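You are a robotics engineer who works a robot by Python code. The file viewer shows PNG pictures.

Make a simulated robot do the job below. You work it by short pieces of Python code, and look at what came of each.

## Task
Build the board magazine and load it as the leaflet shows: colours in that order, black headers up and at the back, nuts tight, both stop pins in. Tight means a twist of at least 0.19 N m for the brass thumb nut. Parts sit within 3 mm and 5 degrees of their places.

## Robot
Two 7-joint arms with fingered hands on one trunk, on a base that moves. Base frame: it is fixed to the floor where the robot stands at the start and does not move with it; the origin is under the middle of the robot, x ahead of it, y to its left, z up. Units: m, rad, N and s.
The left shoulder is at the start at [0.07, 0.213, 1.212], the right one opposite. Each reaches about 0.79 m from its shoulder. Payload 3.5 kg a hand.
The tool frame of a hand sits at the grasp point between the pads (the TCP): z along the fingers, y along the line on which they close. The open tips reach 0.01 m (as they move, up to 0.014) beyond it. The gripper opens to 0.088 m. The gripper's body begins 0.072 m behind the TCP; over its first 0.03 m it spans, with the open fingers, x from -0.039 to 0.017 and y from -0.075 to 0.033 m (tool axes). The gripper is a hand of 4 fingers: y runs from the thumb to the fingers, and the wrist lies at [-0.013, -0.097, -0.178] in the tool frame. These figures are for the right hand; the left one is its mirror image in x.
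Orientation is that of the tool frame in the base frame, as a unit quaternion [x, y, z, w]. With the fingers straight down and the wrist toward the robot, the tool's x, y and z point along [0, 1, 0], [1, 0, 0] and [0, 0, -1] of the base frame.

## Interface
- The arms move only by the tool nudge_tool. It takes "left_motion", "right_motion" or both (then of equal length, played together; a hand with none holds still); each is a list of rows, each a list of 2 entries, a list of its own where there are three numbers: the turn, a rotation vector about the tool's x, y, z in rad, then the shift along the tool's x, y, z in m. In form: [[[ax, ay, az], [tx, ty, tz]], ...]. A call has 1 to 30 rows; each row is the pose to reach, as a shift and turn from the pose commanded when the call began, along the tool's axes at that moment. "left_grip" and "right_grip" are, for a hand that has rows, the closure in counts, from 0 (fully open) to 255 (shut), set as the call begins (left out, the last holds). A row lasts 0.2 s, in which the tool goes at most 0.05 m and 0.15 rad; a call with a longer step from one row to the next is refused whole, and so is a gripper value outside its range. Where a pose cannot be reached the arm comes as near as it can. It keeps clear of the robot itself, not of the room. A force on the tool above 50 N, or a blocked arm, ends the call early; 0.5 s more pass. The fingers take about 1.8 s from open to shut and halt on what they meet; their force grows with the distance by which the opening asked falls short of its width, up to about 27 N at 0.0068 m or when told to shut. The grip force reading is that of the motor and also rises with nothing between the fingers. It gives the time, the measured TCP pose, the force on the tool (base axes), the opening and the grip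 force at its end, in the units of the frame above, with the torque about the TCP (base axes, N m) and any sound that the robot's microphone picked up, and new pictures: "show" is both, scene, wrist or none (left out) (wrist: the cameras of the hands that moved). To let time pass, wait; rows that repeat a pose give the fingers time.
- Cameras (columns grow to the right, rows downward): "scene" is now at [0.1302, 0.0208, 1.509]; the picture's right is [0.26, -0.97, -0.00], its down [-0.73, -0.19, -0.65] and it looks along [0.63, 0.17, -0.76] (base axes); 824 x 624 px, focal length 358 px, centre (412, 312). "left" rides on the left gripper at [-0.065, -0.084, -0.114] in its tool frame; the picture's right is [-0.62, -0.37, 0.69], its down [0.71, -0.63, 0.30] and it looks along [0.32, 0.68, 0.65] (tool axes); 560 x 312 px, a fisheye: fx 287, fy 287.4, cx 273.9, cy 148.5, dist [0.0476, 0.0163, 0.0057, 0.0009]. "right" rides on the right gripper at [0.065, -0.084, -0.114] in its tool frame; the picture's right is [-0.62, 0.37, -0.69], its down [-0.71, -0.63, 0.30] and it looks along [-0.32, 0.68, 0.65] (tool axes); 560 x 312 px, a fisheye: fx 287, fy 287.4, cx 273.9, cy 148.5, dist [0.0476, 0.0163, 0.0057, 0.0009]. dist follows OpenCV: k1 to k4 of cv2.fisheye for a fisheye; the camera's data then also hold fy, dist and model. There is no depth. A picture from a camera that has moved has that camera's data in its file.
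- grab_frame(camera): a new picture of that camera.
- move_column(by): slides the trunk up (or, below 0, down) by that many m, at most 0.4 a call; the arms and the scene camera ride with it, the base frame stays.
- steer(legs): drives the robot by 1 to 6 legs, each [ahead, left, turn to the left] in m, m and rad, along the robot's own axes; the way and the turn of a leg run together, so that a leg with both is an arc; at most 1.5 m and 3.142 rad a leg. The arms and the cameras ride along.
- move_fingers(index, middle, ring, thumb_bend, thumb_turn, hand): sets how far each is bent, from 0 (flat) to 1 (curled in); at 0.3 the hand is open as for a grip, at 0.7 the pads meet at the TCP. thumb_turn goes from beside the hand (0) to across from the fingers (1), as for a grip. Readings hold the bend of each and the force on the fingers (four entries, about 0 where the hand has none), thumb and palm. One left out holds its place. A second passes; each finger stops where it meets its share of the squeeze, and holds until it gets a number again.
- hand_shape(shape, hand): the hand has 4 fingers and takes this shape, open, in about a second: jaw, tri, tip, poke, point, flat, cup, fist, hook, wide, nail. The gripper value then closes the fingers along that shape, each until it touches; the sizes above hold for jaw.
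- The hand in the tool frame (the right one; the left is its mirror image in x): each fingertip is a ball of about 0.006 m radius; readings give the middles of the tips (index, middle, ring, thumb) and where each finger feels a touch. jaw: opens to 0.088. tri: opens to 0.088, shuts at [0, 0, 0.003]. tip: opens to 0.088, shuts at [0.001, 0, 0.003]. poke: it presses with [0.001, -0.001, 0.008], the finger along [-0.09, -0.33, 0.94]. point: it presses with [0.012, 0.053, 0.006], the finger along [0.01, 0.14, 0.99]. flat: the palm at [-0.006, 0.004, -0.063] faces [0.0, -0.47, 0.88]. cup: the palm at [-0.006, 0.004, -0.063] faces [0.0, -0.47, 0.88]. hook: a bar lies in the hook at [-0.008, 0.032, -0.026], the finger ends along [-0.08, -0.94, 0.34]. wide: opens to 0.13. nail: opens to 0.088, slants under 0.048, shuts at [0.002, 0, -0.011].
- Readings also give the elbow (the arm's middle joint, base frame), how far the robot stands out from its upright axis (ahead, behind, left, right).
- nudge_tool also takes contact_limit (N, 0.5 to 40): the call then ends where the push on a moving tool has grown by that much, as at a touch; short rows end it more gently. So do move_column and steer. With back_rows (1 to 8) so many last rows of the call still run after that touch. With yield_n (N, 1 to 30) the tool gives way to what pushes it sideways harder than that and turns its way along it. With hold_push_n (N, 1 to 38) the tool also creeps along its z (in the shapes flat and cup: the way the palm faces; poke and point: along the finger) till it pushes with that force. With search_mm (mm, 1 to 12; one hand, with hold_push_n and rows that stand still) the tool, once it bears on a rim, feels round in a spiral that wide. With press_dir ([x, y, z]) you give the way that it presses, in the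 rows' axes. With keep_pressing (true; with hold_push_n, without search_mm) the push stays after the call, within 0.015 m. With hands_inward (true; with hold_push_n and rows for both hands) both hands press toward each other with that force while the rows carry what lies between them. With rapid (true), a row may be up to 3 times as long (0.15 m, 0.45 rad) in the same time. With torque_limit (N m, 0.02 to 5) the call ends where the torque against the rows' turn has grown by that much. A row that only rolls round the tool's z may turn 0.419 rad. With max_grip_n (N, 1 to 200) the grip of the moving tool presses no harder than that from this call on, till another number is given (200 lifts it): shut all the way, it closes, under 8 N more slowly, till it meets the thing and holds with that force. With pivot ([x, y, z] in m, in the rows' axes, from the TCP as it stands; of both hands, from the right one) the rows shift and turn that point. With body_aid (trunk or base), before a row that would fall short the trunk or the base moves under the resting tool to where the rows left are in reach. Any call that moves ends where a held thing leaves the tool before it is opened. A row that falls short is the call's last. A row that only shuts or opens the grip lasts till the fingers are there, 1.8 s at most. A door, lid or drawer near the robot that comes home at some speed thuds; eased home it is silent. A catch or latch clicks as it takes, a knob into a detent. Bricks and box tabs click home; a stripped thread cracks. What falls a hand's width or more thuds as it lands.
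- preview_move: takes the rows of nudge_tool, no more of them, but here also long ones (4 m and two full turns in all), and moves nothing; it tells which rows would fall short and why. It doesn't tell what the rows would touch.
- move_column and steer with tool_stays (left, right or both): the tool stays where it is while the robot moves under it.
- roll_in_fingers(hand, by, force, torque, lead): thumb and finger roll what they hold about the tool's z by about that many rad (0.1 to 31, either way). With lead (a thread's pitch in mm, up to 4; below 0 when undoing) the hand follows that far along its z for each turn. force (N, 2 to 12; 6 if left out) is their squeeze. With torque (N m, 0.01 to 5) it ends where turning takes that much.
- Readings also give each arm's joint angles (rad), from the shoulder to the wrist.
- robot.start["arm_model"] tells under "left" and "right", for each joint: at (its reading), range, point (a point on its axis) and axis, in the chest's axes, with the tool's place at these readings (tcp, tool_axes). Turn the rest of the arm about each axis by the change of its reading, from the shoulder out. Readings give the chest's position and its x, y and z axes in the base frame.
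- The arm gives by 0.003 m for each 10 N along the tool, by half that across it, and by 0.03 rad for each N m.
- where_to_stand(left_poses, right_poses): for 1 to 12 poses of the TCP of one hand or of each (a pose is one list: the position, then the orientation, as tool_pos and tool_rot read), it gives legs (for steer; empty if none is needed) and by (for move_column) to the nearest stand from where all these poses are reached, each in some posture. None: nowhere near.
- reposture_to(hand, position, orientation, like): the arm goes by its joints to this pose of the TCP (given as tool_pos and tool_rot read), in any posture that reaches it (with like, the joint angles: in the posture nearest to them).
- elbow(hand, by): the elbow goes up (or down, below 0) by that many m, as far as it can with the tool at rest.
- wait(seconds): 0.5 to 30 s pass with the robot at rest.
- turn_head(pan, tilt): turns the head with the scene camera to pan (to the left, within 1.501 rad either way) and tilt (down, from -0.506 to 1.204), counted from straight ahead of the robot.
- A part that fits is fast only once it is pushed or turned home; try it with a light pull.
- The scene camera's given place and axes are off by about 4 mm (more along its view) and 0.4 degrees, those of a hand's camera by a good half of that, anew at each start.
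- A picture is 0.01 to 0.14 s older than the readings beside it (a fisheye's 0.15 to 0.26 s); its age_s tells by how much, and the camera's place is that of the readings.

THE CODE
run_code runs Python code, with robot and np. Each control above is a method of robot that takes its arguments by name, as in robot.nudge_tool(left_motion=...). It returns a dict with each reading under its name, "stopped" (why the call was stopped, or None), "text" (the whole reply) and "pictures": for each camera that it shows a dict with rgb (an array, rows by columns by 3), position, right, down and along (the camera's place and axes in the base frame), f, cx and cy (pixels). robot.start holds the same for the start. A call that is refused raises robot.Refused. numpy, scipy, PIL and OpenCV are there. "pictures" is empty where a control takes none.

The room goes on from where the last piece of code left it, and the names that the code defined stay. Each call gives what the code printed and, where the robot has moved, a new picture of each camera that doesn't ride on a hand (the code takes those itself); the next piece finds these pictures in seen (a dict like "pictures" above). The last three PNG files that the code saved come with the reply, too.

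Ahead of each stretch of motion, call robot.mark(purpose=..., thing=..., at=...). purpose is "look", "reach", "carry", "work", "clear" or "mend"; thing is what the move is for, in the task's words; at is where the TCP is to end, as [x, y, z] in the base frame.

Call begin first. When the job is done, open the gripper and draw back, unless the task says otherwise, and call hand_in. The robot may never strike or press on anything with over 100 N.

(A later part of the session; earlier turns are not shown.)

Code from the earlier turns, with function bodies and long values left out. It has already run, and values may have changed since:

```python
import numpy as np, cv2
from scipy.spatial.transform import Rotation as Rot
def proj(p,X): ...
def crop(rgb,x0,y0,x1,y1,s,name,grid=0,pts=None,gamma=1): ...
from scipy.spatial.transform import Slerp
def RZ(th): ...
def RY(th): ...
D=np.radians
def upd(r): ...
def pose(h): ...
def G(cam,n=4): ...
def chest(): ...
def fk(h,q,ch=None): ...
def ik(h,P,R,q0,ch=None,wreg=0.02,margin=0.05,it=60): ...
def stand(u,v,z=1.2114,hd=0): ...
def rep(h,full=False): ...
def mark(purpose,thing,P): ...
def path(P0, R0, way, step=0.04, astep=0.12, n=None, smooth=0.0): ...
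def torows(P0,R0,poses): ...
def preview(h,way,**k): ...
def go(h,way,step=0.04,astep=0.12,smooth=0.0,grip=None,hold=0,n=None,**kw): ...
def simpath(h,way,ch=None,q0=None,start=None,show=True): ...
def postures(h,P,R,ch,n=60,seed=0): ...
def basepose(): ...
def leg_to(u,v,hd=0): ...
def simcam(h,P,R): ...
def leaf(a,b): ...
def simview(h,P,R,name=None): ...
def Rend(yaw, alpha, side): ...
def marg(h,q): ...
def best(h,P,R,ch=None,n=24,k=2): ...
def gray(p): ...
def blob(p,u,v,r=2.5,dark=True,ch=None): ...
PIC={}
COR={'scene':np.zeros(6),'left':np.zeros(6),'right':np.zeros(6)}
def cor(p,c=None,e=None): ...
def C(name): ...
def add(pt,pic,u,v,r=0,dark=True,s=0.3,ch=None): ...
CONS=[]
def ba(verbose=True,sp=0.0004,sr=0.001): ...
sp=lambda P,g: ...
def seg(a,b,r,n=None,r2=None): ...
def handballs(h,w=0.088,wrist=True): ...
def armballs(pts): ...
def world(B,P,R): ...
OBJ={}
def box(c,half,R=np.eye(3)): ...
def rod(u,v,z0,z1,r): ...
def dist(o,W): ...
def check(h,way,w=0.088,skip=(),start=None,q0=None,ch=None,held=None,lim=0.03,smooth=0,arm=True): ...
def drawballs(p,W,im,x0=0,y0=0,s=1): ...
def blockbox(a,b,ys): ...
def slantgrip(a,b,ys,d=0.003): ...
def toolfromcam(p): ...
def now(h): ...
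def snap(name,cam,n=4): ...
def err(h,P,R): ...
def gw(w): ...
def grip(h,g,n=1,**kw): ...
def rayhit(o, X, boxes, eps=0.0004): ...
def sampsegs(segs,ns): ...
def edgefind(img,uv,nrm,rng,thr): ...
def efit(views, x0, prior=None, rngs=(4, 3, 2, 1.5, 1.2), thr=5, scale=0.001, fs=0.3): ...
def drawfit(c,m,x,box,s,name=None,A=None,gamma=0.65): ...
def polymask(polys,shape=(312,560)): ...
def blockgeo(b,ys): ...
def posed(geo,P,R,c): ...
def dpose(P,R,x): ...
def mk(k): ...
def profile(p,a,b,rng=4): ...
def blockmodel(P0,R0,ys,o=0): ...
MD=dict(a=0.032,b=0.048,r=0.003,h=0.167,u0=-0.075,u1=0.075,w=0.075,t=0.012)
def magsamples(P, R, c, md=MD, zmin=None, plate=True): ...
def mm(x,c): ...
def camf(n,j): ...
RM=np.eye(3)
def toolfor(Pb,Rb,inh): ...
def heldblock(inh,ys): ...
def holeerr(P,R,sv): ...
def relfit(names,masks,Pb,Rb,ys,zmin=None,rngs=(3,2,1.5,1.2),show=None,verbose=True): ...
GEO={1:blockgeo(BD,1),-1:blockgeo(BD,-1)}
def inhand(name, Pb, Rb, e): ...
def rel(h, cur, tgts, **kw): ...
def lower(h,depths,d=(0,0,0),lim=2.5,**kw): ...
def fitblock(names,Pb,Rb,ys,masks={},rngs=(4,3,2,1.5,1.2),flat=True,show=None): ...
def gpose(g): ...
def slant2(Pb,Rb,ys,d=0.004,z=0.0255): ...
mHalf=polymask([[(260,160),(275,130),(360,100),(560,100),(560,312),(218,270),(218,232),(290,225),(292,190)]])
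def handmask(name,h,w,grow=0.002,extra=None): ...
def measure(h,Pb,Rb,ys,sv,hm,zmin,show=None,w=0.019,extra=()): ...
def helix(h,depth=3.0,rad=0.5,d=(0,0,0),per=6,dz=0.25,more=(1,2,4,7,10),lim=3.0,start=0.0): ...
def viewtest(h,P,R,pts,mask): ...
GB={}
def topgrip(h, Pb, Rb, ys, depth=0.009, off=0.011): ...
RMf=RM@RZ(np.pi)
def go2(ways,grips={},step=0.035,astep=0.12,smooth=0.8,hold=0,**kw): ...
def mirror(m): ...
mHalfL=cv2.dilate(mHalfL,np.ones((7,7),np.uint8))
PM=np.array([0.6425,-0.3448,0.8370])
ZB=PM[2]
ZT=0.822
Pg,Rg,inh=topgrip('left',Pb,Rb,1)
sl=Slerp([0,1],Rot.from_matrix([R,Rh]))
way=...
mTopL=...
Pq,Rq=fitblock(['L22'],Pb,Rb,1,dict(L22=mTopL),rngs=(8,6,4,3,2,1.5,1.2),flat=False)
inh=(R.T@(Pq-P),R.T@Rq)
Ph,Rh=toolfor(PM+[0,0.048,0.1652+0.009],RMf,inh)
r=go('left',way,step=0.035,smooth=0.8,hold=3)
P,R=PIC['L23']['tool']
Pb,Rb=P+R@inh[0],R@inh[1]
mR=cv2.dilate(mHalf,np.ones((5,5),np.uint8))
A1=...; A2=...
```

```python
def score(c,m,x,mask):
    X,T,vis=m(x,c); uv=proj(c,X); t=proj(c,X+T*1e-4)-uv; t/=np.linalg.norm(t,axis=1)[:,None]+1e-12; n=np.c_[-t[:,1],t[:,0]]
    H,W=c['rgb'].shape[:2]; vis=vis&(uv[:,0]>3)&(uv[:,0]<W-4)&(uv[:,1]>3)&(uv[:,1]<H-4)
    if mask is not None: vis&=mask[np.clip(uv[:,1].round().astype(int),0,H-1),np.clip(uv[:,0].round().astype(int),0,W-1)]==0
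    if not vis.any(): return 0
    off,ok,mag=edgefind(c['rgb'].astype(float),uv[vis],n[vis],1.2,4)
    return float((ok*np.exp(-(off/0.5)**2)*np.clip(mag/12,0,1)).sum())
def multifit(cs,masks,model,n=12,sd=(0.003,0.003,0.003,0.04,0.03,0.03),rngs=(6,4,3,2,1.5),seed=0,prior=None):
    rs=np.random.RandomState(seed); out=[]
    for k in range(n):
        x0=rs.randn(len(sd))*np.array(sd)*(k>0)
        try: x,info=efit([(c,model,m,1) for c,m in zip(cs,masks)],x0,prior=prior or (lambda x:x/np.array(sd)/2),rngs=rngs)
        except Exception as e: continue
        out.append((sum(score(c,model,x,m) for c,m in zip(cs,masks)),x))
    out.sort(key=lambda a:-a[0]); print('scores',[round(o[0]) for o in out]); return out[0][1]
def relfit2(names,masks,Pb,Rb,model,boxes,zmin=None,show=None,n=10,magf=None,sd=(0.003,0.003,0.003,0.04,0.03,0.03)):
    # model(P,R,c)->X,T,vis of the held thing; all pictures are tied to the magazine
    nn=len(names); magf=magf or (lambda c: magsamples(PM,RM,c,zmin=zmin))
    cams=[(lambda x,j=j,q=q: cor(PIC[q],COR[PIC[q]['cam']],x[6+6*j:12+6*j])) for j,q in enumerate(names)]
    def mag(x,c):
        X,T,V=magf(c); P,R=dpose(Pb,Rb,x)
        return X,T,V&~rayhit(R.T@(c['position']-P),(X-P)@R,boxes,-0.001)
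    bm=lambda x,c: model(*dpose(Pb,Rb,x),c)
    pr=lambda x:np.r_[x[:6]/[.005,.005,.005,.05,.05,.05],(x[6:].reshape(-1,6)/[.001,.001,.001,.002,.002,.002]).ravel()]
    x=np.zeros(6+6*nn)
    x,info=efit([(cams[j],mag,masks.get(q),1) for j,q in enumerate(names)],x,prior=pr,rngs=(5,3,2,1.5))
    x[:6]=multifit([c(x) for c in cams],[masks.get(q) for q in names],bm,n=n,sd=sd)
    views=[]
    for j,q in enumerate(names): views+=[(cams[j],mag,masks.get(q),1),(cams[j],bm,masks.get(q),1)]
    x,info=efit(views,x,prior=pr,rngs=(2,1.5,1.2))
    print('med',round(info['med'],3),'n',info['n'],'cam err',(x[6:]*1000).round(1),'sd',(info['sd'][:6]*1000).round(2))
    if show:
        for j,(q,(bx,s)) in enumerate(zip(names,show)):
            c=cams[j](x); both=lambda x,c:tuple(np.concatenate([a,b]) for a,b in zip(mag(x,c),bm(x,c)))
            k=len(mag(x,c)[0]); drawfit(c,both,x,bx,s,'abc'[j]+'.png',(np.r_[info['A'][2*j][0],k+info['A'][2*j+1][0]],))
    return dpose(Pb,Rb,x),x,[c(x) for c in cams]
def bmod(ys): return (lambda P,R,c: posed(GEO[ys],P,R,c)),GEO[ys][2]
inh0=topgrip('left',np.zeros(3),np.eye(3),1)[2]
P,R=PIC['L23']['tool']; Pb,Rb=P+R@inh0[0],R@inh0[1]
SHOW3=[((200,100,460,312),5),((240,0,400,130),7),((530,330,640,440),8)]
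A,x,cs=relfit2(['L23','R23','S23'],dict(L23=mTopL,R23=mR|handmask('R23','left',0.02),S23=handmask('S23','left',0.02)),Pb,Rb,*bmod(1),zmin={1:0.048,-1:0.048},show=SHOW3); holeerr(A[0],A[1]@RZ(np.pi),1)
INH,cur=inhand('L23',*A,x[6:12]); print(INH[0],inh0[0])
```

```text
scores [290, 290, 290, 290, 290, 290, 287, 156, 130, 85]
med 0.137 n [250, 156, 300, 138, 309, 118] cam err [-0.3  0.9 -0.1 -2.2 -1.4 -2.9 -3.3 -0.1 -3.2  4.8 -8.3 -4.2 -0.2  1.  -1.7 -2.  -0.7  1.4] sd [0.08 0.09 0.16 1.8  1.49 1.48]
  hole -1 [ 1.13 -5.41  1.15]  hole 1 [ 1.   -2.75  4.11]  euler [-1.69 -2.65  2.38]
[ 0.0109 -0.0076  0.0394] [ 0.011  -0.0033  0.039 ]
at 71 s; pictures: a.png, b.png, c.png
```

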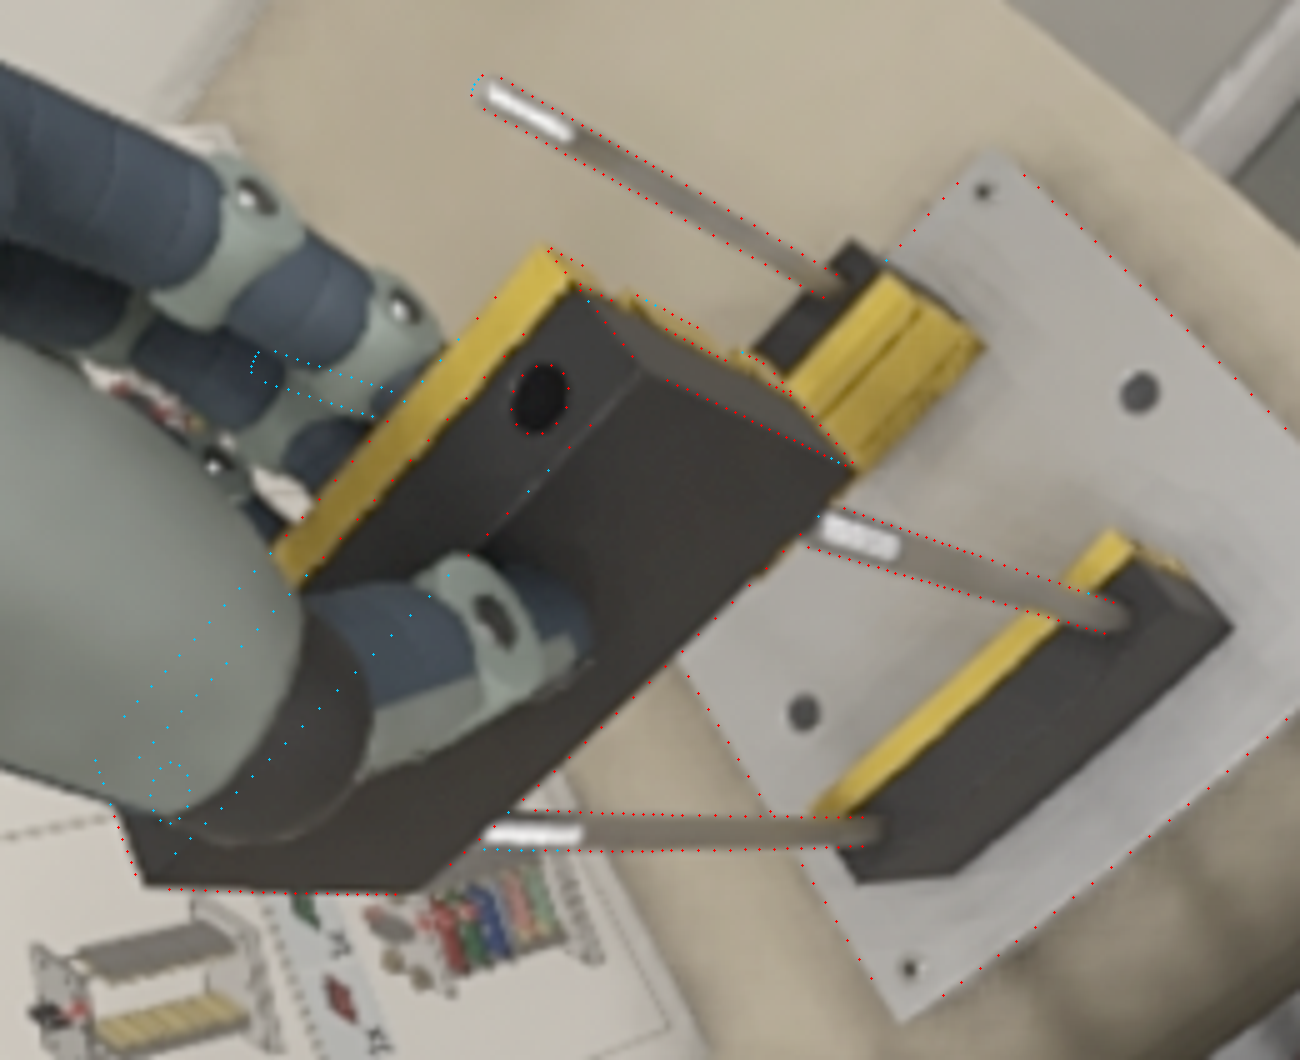

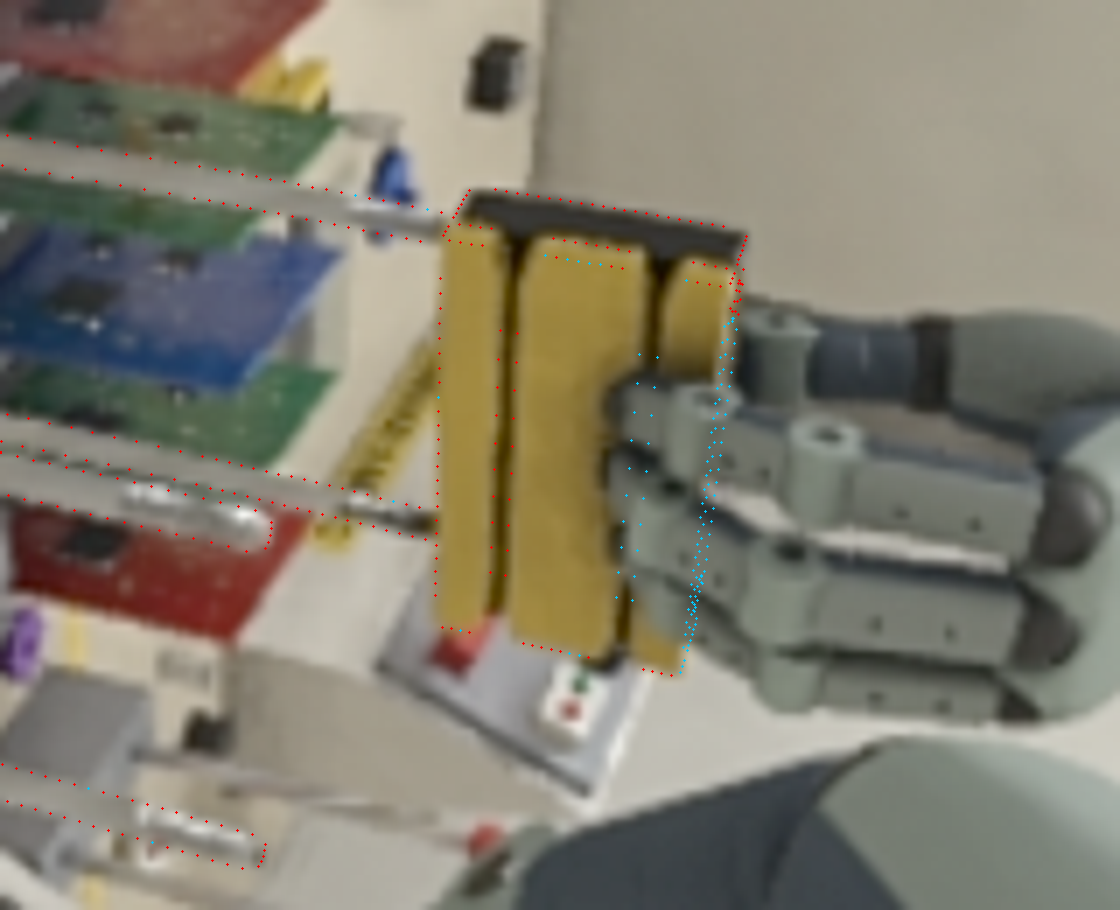

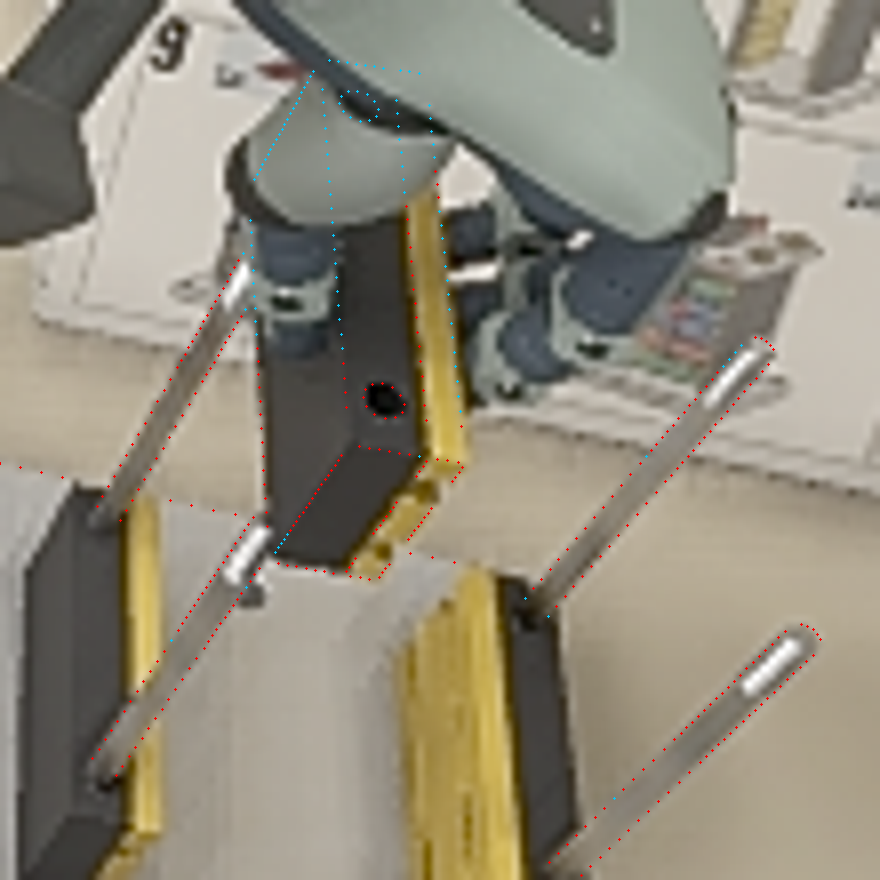

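```python
cnt=[23]
def measure3(h,Pb,Rb,ys,sv,zmin,flip,hm,om=None,show=None,n=4):
    cnt[0]+=1; k=cnt[0]; o='right' if h=='left' else 'left'
    a,b,c=h[0].upper()+str(k),o[0].upper()+str(k),'S%d'%k
    snap(a,h,5); snap(c,'scene',5); names=[a,c]; masks={a:hm,c:handmask(c,h,0.02)}
    if om is not None: snap(b,o,5); names=[a,b,c]; masks[b]=om|handmask(b,h,0.02)
    A,x,cs=relfit2(names,masks,Pb,Rb,*bmod(ys),zmin=zmin,show=show,n=n,sd=(0.0015,0.0015,0.0015,0.03,0.02,0.02)); holeerr(A[0],A[1]@RZ(np.pi*flip),sv)
    inh,cur=inhand(a,*A,x[6:12]); return inh,cur,A
Pt,Rt=PM+[0,0.048,MD['h']+0.0022],RMf
tg=toolfor(Pt,Rt,INH); print(tg[0]-cur[0])
r=rel('left',cur,[tg],n=3,hold=3); rep('left')
INH,cur,A=measure3('left',Pt,Rt,1,1,{1:0.048,-1:0.048},1,mTopL,mR)
```

```text
[ 0.0005  0.0034 -0.0001]
left P [ 0.6322 -0.3029  1.0438] z [-0.019 -0.004 -1.   ] y [-0.047 -0.999  0.005] F [-0.4  0.1 -0.5] T [-0.03  0.02  0.  ] w 0.0105 gf 26.7
   q [2.251, -0.255, 0.501, 1.353, -0.422, -0.569, -0.841] elbow [ 0.472 -0.026  1.368] chest [ 0.1691 -0.1523  1.209 ] stopped None t 72.4
scores [329, 329, 329, 329]
med 0.133 n [243, 158, 290, 143, 305, 121] cam err [ 0.4 -0.3 -1.1 -1.9  0.5 -2.1 -2.2 -0.9 -2.6  2.8 -6.6 -2.9  0.6  0.7 -0.9 -1.6  0.6  1.3] sd [0.07 0.09 0.16 1.71 1.49 1.37]
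  hole -1 [ 1.87 -1.36  1.05]  hole 1 [ 1.87 -1.36  1.55]  euler [-0.01 -0.45  0.01]
at 72 s; pictures: scene
```

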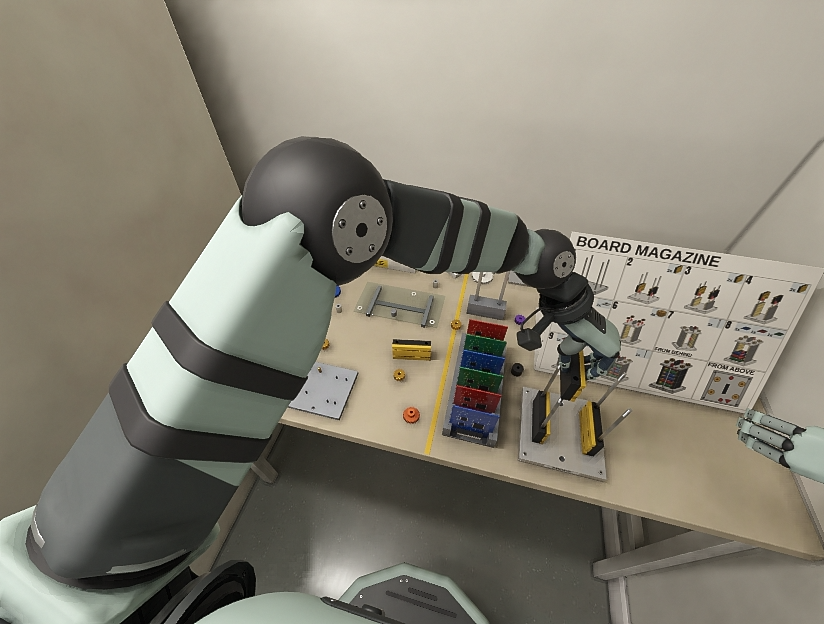

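```python
Pt,Rt=PM+[0,0.048,MD['h']+0.0012],A[1]
tg=toolfor(Pt,Rt,INH); print(tg[0]-cur[0])
r=rel('left',cur,[tg],n=1,hold=3); rep('left')
INH,cur,A=measure3('left',Pt,Rt,1,1,{1:0.048,-1:0.048},1,mTopL,mR,n=2)
```

```text
[-0.0019  0.0014 -0.0001]
left P [ 0.6327 -0.3011  1.0426] z [-0.019 -0.004 -1.   ] y [-0.047 -0.999  0.005] F [ 0.6  0.4 -0.7] T [ 0.02 -0.01  0.02] w 0.0105 gf 27.0
   q [2.258, -0.251, 0.501, 1.363, -0.422, -0.564, -0.843] elbow [ 0.47  -0.024  1.37 ] chest [ 0.1692 -0.1523  1.209 ] stopped None t 73.3
scores [302, 302]
med 0.142 n [243, 158, 290, 144, 298, 116] cam err [-0.3 -0.9  0.5 -3.5  0.6 -2.3 -2.6 -0.5 -2.4  2.5 -6.9 -3.7  0.2  1.3 -1.3 -2.6 -0.   1.3] sd [0.08 0.09 0.17 1.79 1.59 1.43]
  hole -1 [ 0.84 -0.01  2.2 ]  hole 1 [ 0.84 -0.04  2.8 ]  euler [-0.16 -0.54 -0.03]
at 73 s; pictures: scene
```

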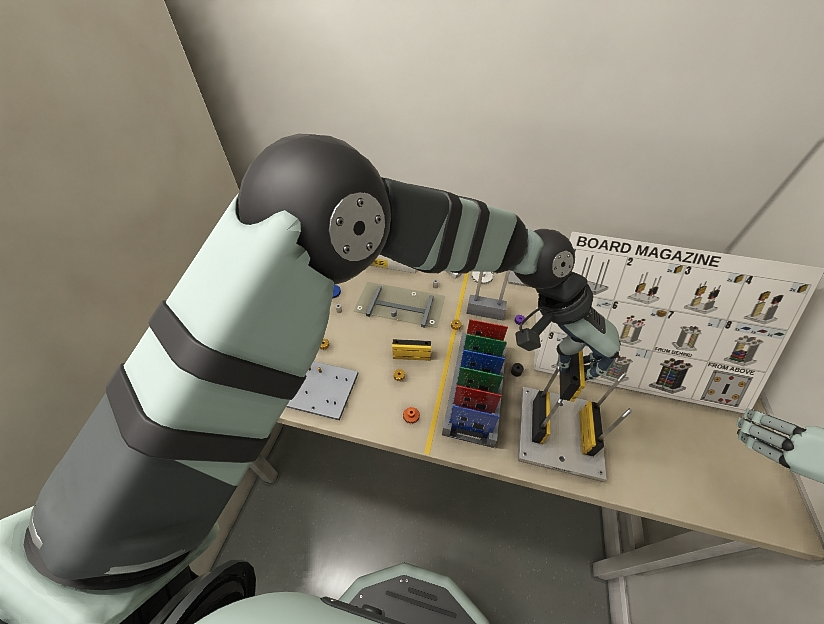

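```python
mv=helix('left',d=(-0.0008,0,0),rad=0.6,start=0.9,depth=3.5)
INH,cur,A=measure3('left',PM+[0,0.048,MD['h']+0.0025+mv[2]],Rt,1,1,{1:0.048,-1:0.048},1,mTopL,mR,n=3)
```

```text
left P [ 0.6297 -0.3009  1.0297] z [-0.019 -0.002 -1.   ] y [-0.049 -0.999  0.003] F [-0.3  0.2 -0.7] T [-0.02  0.02 -0.02] w 0.0106 gf 27.4
   q [2.236, -0.262, 0.49, 1.37, -0.421, -0.538, -0.857] elbow [ 0.472 -0.028  1.363] chest [ 0.1692 -0.1521  1.209 ] stopped None t 77.4
moved [ -2.3377  -0.3707 -12.9897]
scores [300, 299, 299]
med 0.141 n [225, 159, 277, 136, 290, 113] cam err [ 0.3 -0.9  3.4 -1.6  1.9 -1.5 -2.3 -0.3 -2.3  0.6 -7.4 -3.3  2.8 -0.3  0.9  0.9  3.6  0. ] sd [0.07 0.09 0.15 1.82 1.46 1.43]
  hole -1 [-0.42 -0.41 -8.4 ]  hole 1 [-0.45  0.87 -6.76]  euler [-0.08 -1.47  1.14]
at 77 s; pictures: scene
```

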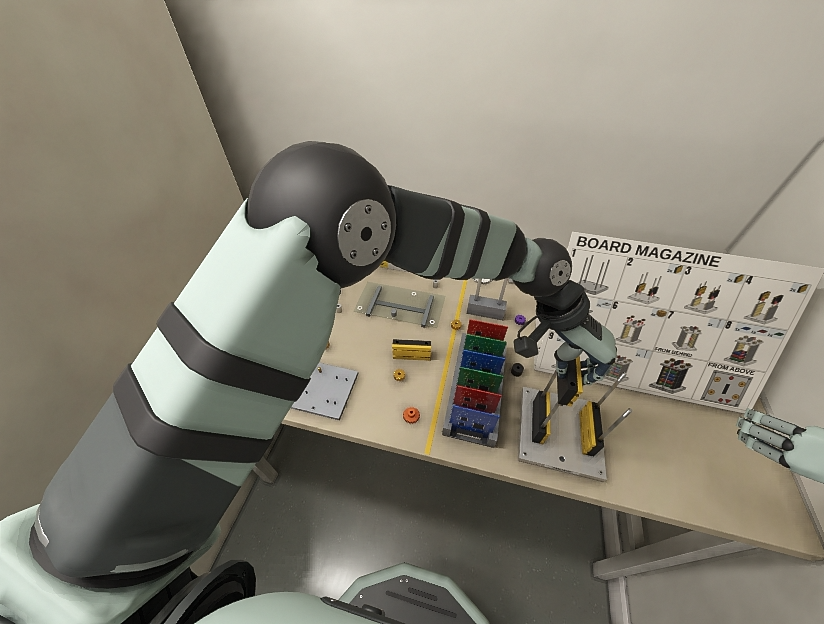

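```python
Rt=RM@RY(D(-0.9))@RZ(D(0.4))@RZ(np.pi)
tgs=[toolfor(PM+[0,0.048,z],Rt,INH) for z in (0.145,0.048-0.004)]
print(tgs[0][0]-cur[0],tgs[1][0])
r=rel('left',cur,tgs,step=0.006,contact_limit=6); rep('left'); print(r['left_finger forces'])
INH,cur,A=measure3('left',PM+[0,0.048,0.048+max(0,pose('left')[0][2]-0.923)],Rt,1,1,{1:0.1,-1:0.048},1,mTopL,mR,n=3,show=[((200,100,460,312),4),((120,0,340,130),6)])
print('bottom above base',A[0][2]-ZB)
```

```text
[ 0.0007 -0.0001 -0.0125] [ 0.6315 -0.3038  0.9203]
STOPPED stopped in row 19 (left hand): the force on the tool changed by as much as was asked; the commanded pose now lies on the row's line, as far along as the tool got
left P [ 0.6301 -0.3026  0.9242] z [-0.029 -0.004 -1.   ] y [-0.057 -0.998  0.006] F [-0.4  0.3 -0.3] T [0.   0.01 0.01] w 0.0105 gf 27.3
   q [1.955, -0.283, 0.476, 1.283, -0.307, -0.44, -1.045] elbow [ 0.504 -0.035  1.293] chest [ 0.1694 -0.1514  1.2094] stopped stopped in row 19 (left hand): the force on the tool changed by as much as was asked; the commanded pose now lies on the row's line, as far along as the tool got t 82.6
[20.3, 7.3, 4.1, 0.0, 27.0, 0.1]
scores [243, 243, 243]
med 0.117 n [156, 121, 140, 107, 218, 97] cam err [ 1.9 -0.3  0.1  1.6  1.9 -1.  -0.5 -0.9 -1.1 -0.6 -2.3 -0.8  1.4 -0.3 -0.2 -0.7  2.1  2.7] sd [0.09 0.13 0.18 3.37 2.07 1.47]
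  hole -1 [  -0.09   -0.74 -117.57]  hole 1 [  -0.09   -1.01 -117.27]  euler [-0.57 -0.27 -0.24]
bottom above base 0.04777994860316037
at 83 s; pictures: scene, a.png, b.png
```

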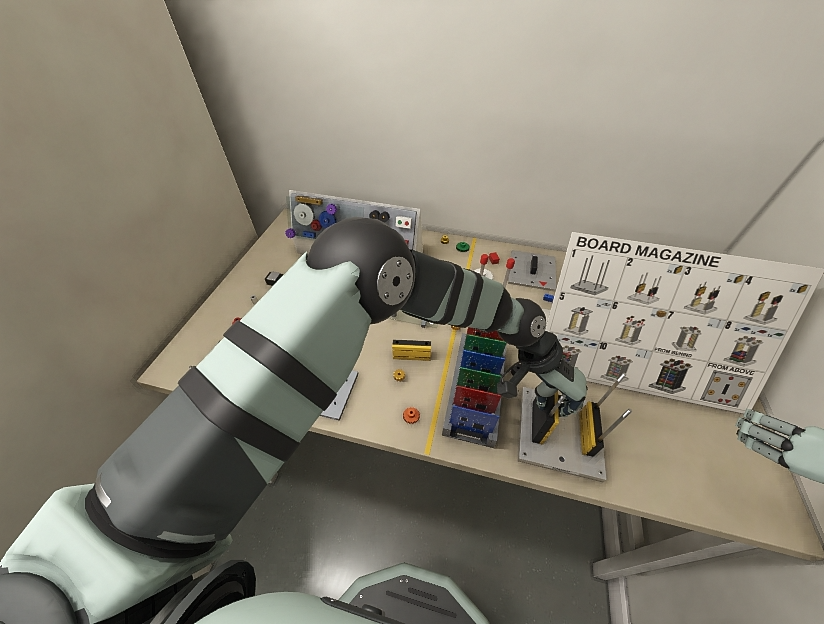

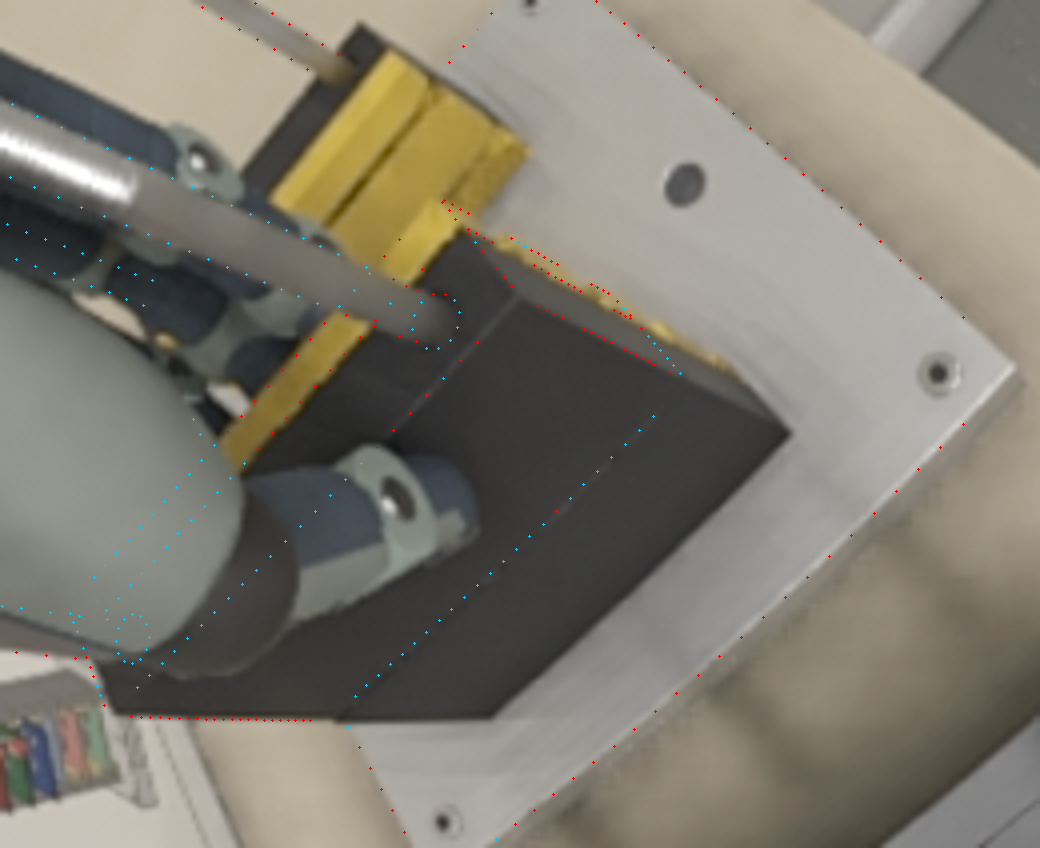

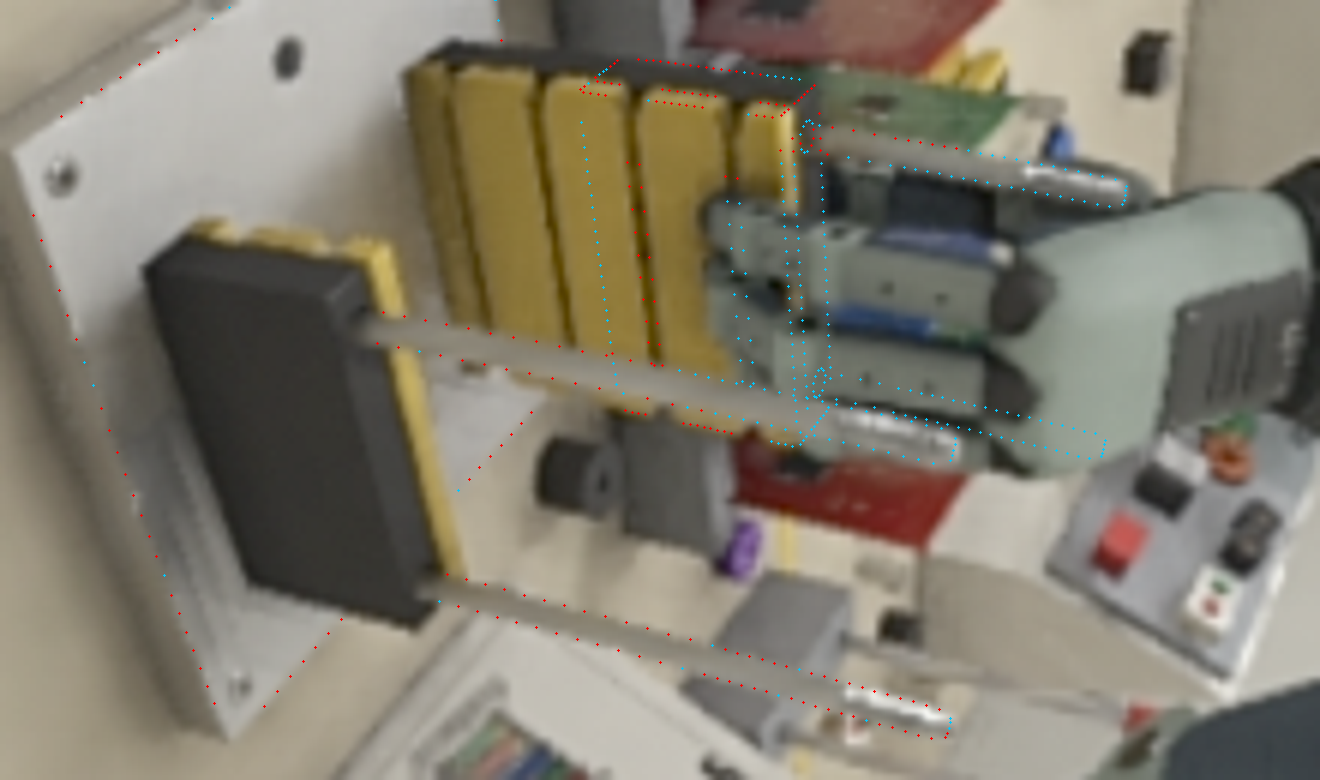

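```python
OBJ['colL']=box(PM+[0,0.0448,0.048],[0.042,0.01,0.048])
Pb,Rb=np.array([0.7433,-0.023,ZT]),RZ(D(-78.6)); Pg,Rg,inh=topgrip('left',Pb,Rb,-1)
P,R=now('left'); sl=Slerp([0,1],Rot.from_matrix([R,Rg]))
way=[(P+[0,0,0.115],R),(np.array([0.67,-0.2,1.04]),sl(0.3).as_matrix()),(Pg+[-0.01,-0.02,0.11],sl(0.9).as_matrix()),(Pg+[0,0,0.045],Rg)]
check('left',way,w=0.046,smooth=0.6); t=preview('left',way).split('\n')[0]; print(t); assert t.startswith('every')
mark('clear','guide block',way[0][0])
r=grip('left',gw(0.044))
mark('reach','guide block',Pg)
r=go('left',way,smooth=0.6,step=0.035,hold=1); rep('left'); err('left',*way[-1])
snap('L28','left',5)
def fitone(name,Pb,Rb,model,mask,show=None,flat=False,n=8,sd=(0.002,0.002,0.002,0.03,0.03,0.03)):
    c=C(name); m=lambda x,c: model(*dpose(Pb,Rb,x),c)
    if flat: sd=(0.002,0.002,0.001,0.002,0.002,0.02)
    x=multifit([c],[mask],m,n=n,sd=sd,prior=lambda x:x/np.array(sd)); P,R=dpose(Pb,Rb,x)
    print('fit',P,np.degrees(Rot.from_matrix(R).as_euler('xyz')).round(2))
    if show: drawfit(c,m,x,*show,'a.png')
    return P,R
Pq,Rq=fitone('L28',Pb,Rb,bmod(-1)[0],mHalfL,show=((240,140,440,300),6),flat=True)
```

```text
ik err 0.0002 q [ 2.08 -0.07  0.35  1.65  0.49  0.19  0.29]
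    colL (0.0079, 0.02, [-0.0, -0.029, 0.002])
    rodBL (0.0083, 0.02, [0.025, 0.003, -0.083])
    rodFL (0.009, 0.02, [-0.004, 0.003, -0.083])
every row is in reach
left P [ 0.7436 -0.0358  0.9014] z [-0.002 -0.004 -1.   ] y [ 0.983  0.186 -0.002] F [-2.2  0.2  0.6] T [0.02 0.02 0.01] w 0.0434 gf 0.1
   q [2.073, -0.072, 0.347, 1.653, 0.476, 0.197, 0.286] elbow [0.505 0.03  1.326] chest [ 0.1694 -0.151   1.2096] stopped None t 88.6
err mm [ 1.3 -1.3 -4.6] deg [-0.24  0.1  -0.68]
scores [117, 117, 117, 117, 117, 117, 88, 62]
fit [ 0.7427 -0.0255  0.8225] [  0.05   0.07 -78.94]
at 89 s; pictures: scene, a.png
```

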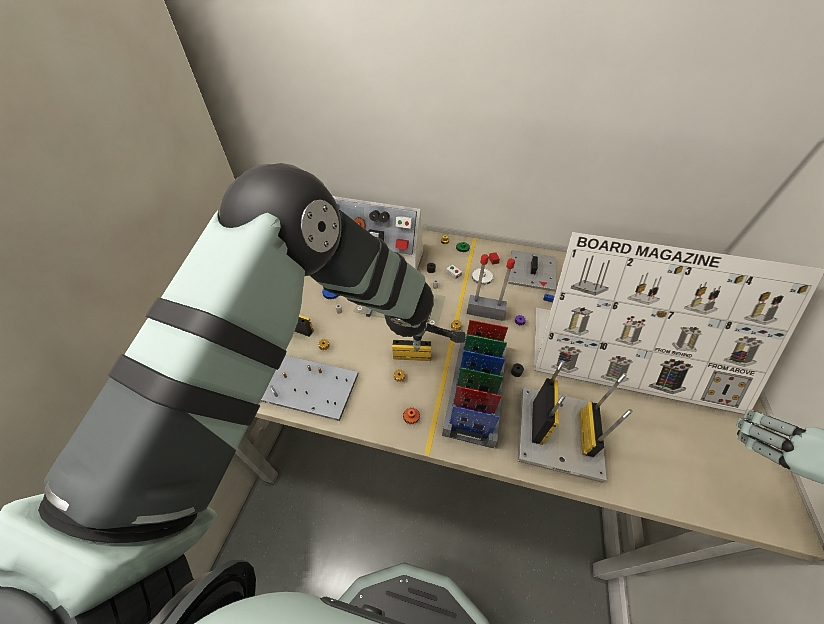

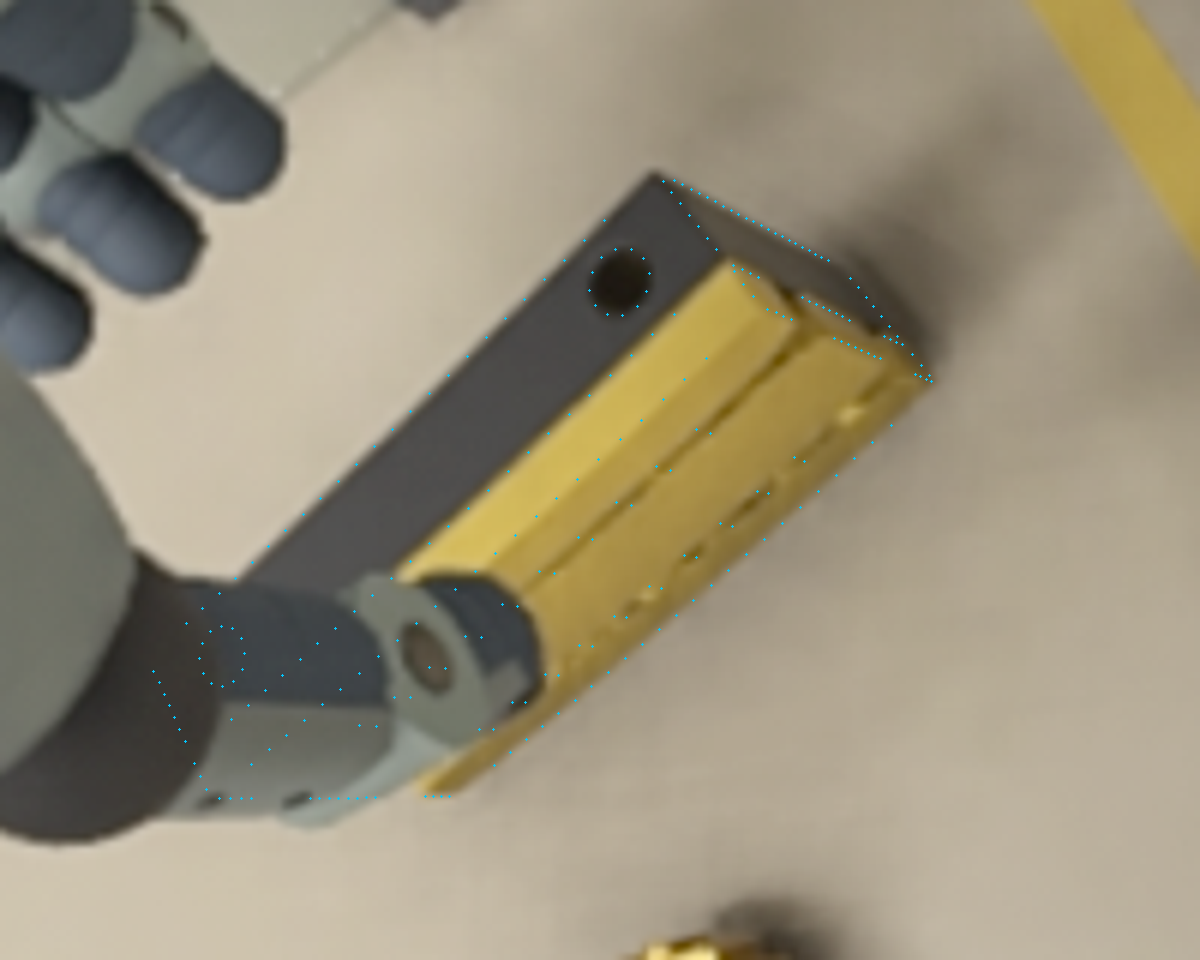

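```python
CMD={}
def base(h):
    P,R=pose(h)
    if h in CMD and np.linalg.norm(CMD[h][0]-P)<0.008:
        return 0.7*CMD[h][0]+0.3*P, Slerp([0,1],Rot.from_matrix([R,CMD[h][1]]))(0.7).as_matrix()
    return P,R
def go(h,way,step=0.04,astep=0.12,smooth=0.0,grip=None,hold=0,n=None,raw=False,**kw):
    P0,R0=pose(h) if raw else base(h); Ps=P0
    ps=path(P0,R0,way,step,astep,n,smooth); ps=ps+[ps[-1]]*hold; r=None; CMD.pop(h,None)
    while ps:
        k=len(ps) if len(ps)<=30 else int(np.ceil(len(ps)/np.ceil(len(ps)/30)))
        a={h+'_motion':torows(P0,R0,ps[:k])}
        if grip is not None: a[h+'_grip']=int(grip)
        r=upd(robot.nudge_tool(**a,**kw))
        if r['stopped']: print('STOPPED',r['stopped']); return r
        P0,R0=ps[k-1]; ps=ps[k:]
    if np.linalg.norm(P0-Ps)>0.07 or len(way)>2: CMD[h]=(P0,R0)
    return r
def rel(h,cur,tgts,**kw):
    P,R=pose(h); way=[(P+R@(cur[1].T@(t[0]-cur[0])),R@cur[1].T@t[1]) for t in tgts]
    return go(h,way,**kw)
CMD['left']=way[-1]
Pb,Rb=np.array([0.743,-0.0245,ZT]),RZ(D(-78.7)); Pg,Rg,inh=topgrip('left',Pb,Rb,-1)
r=go('left',[(Pg,Rg)],step=0.016,hold=1); now('left'); err('left',Pg,Rg)
r=grip('left',255); rep('left'); print(r['left_finger forces'],r['left_touch'])
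snap('L29','left',5)
Pq,Rq=fitone('L29',Pb,Rb,bmod(-1)[0],mTopL,show=((200,120,400,300),6))
P,R=PIC['L29']['tool']; inh=(R.T@(Pq-P),R.T@Rq); print(inh[0])
Ph,Rh=toolfor(PM+[0,-0.048,0.1652+0.008],RMf,inh)
sl=Slerp([0,1],Rot.from_matrix([R,Rh]))
way=[(P+[0,0,0.07],R),(np.array([0.70,-0.09,1.03]),sl(0.3).as_matrix()),(np.array([0.65,-0.25,1.075]),sl(0.85).as_matrix()),(Ph+[0.0,0.03,0.02],Rh),(Ph,Rh)]
OBJ.pop('g1'); check('left',way,w=0.02,held=heldblock(inh,-1),smooth=0.8,skip=['table']); print(preview('left',way+[(Ph-[0,0,0.127],Rh)]).split('\n')[0])
```

```text
err mm [ 0.9  2.9 -0.9] deg [-0.11  0.08  0.05]
left P [ 0.7422 -0.0342  0.8581] z [-0.005 -0.007 -1.   ] y [ 0.98   0.197 -0.006] F [-0.3  0.1 -0.7] T [ 0.01  0.02 -0.04] w 0.0169 gf 27.8
   q [1.946, -0.093, 0.323, 1.578, 0.469, 0.25, 0.298] elbow [0.518 0.024 1.293] chest [ 0.1696 -0.151   1.2096] stopped None t 91.2
[3.9, 2.7, 1.2, 0.0, 7.9, 0.0] [[-0.005, 0.0097, 0.0027], [0.009, 0.0085, 0.0031], [0.0225, 0.0063, 0.0004], [-0.0022, -0.0121, 0.0021]]
scores [61, 60, 58, 56, 50, 46, 35, 31]
fit [ 0.7472 -0.0186  0.8045] [ -9.12  -1.95 -77.38]
[0.0135 0.0075 0.0557]
ik err 0.0003 q [ 2.19 -0.29  0.67  1.26 -0.3  -0.46 -0.86]
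    rodFR (0.0065, 1.0, [-0.02, 0.007, 0.045])
    rodBR (0.0065, 1.0, [0.048, 0.005, 0.047])
    rodBL (0.0206, 0.83, [0.034, 0.005, 0.047])
    rodFL (0.0234, 0.83, [-0.02, 0.007, 0.045])
every row is in reach
at 91 s; pictures: scene, a.png
```

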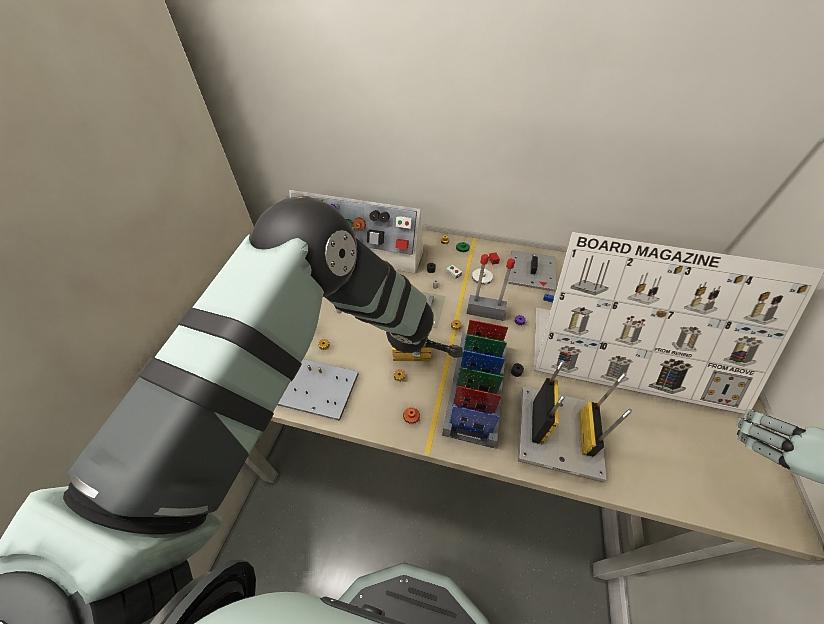

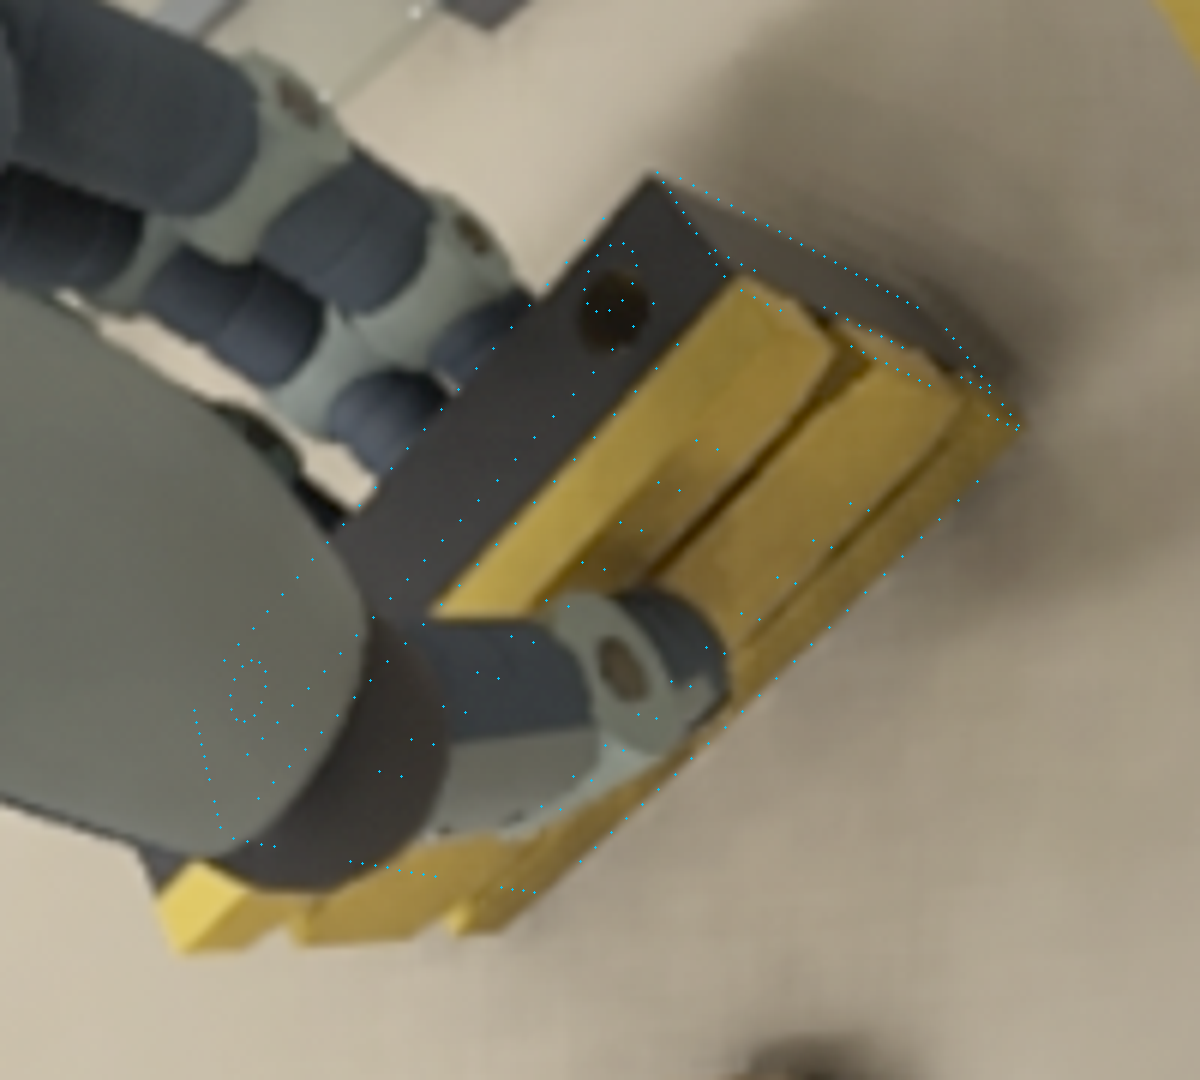

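```python
inh=topgrip('left',np.zeros(3),np.eye(3),-1,depth=0.011)[2]
inh=(inh[0]+[0,-0.003,0],RZ(D(-3))@inh[1])
Ph,Rh=toolfor(PM+[0,-0.048,0.1652+0.011],RMf,inh)
way[-2:]=[(Ph+[0.0,0.03,0.02],Rh),(Ph,Rh)]
check('left',way,w=0.02,held=heldblock(inh,-1),smooth=0.8,skip=['table']); t=preview('left',way+[(Ph-[0,0,0.127],Rh)]).split('\n')[0]; print(t); assert t.startswith('every')
mark('carry','guide block',Ph-[0,0,0.128])
r=go('left',way,step=0.035,smooth=0.8,hold=3); rep('left'); print(r['left_mean force'],r['left_finger forces'],r['left_touch'])
snap('L30','left',5); snap('R30','right',5); snap('S30','scene',5); err('left',Ph,Rh); cnt=[30]
P,R=PIC['L30']['tool']; Pb,Rb=P+R@inh[0],R@inh[1]
SHOW3=[((200,100,460,312),5),((240,20,400,170),6),((570,330,680,460),7)]
A,x,cs=relfit2(['L30','R30','S30'],dict(L30=mTopL,R30=mR|handmask('R30','left',0.02),S30=handmask('S30','left',0.02)),Pb,Rb,*bmod(-1),zmin={1:0.096,-1:0.048},show=SHOW3,n=16,sd=(0.002,0.003,0.002,0.05,0.03,0.05)); holeerr(A[0],A[1]@RZ(np.pi),-1)
INH,cur=inhand('L30',*A,x[6:12]); print(INH[0],inh[0])
```

```text
ik err 0.0002 q [ 2.02 -0.35  0.96  0.99  0.24 -0.71 -1.18]
    rodFR (0.0095, 1.0, [-0.023, -0.001, 0.028])
    rodBR (0.0095, 1.0, [0.045, -0.004, 0.028])
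    n2 (0.03, 0.02, [0.031, -0.004, 0.028])
every row is in reach
left P [ 0.6306 -0.3925  1.0504] z [-0.004 -0.001 -1.   ] y [-0.051 -0.999  0.001] F [ 0.4 -1.  -0.6] T [0. 0. 0.] w 0.0118 gf 27.0
   q [2.042, -0.363, 0.908, 1.009, 0.155, -0.705, -1.11] elbow [ 0.482 -0.061  1.317] chest [ 0.1691 -0.1521  1.21  ] stopped None t 96.3
[0.4, 0.08, -1.14] [14.8, 9.0, 4.4, 0.0, 30.9, 0.1] [[-0.0077, 0.0084, 0.0026], [0.0097, 0.0083, 0.003], [0.0237, 0.0068, 0.0005], [0.0007, -0.0123, 0.0017]]
err mm [-0.8 -3.7  1.1] deg [-0.28  0.23  0.19]
scores [188, 188, 188, 188, 188, 188, 188, 188, 179, 175, 164, 116, 110, 107, 103, 61]
med 0.166 n [165, 148, 246, 81, 281, 124] cam err [ 0.4 -0.3 -1.  -0.8  0.4 -3.9 -1.7 -1.3 -3.2  4.6 -5.8 -1.4 -3.6  0.1 -1.2  0.3 -5.2  0.9] sd [0.09 0.1  0.17 1.73 1.54 1.58]
  hole -1 [-1.39 -3.62  9.77]  hole 1 [-1.39 -3.36  9.94]  euler [-0.57 -0.16  0.23]
[ 0.0105 -0.0007  0.0382] [0.011  0.0003 0.037 ]
at 96 s; pictures: scene, a.png, b.png, c.png
```

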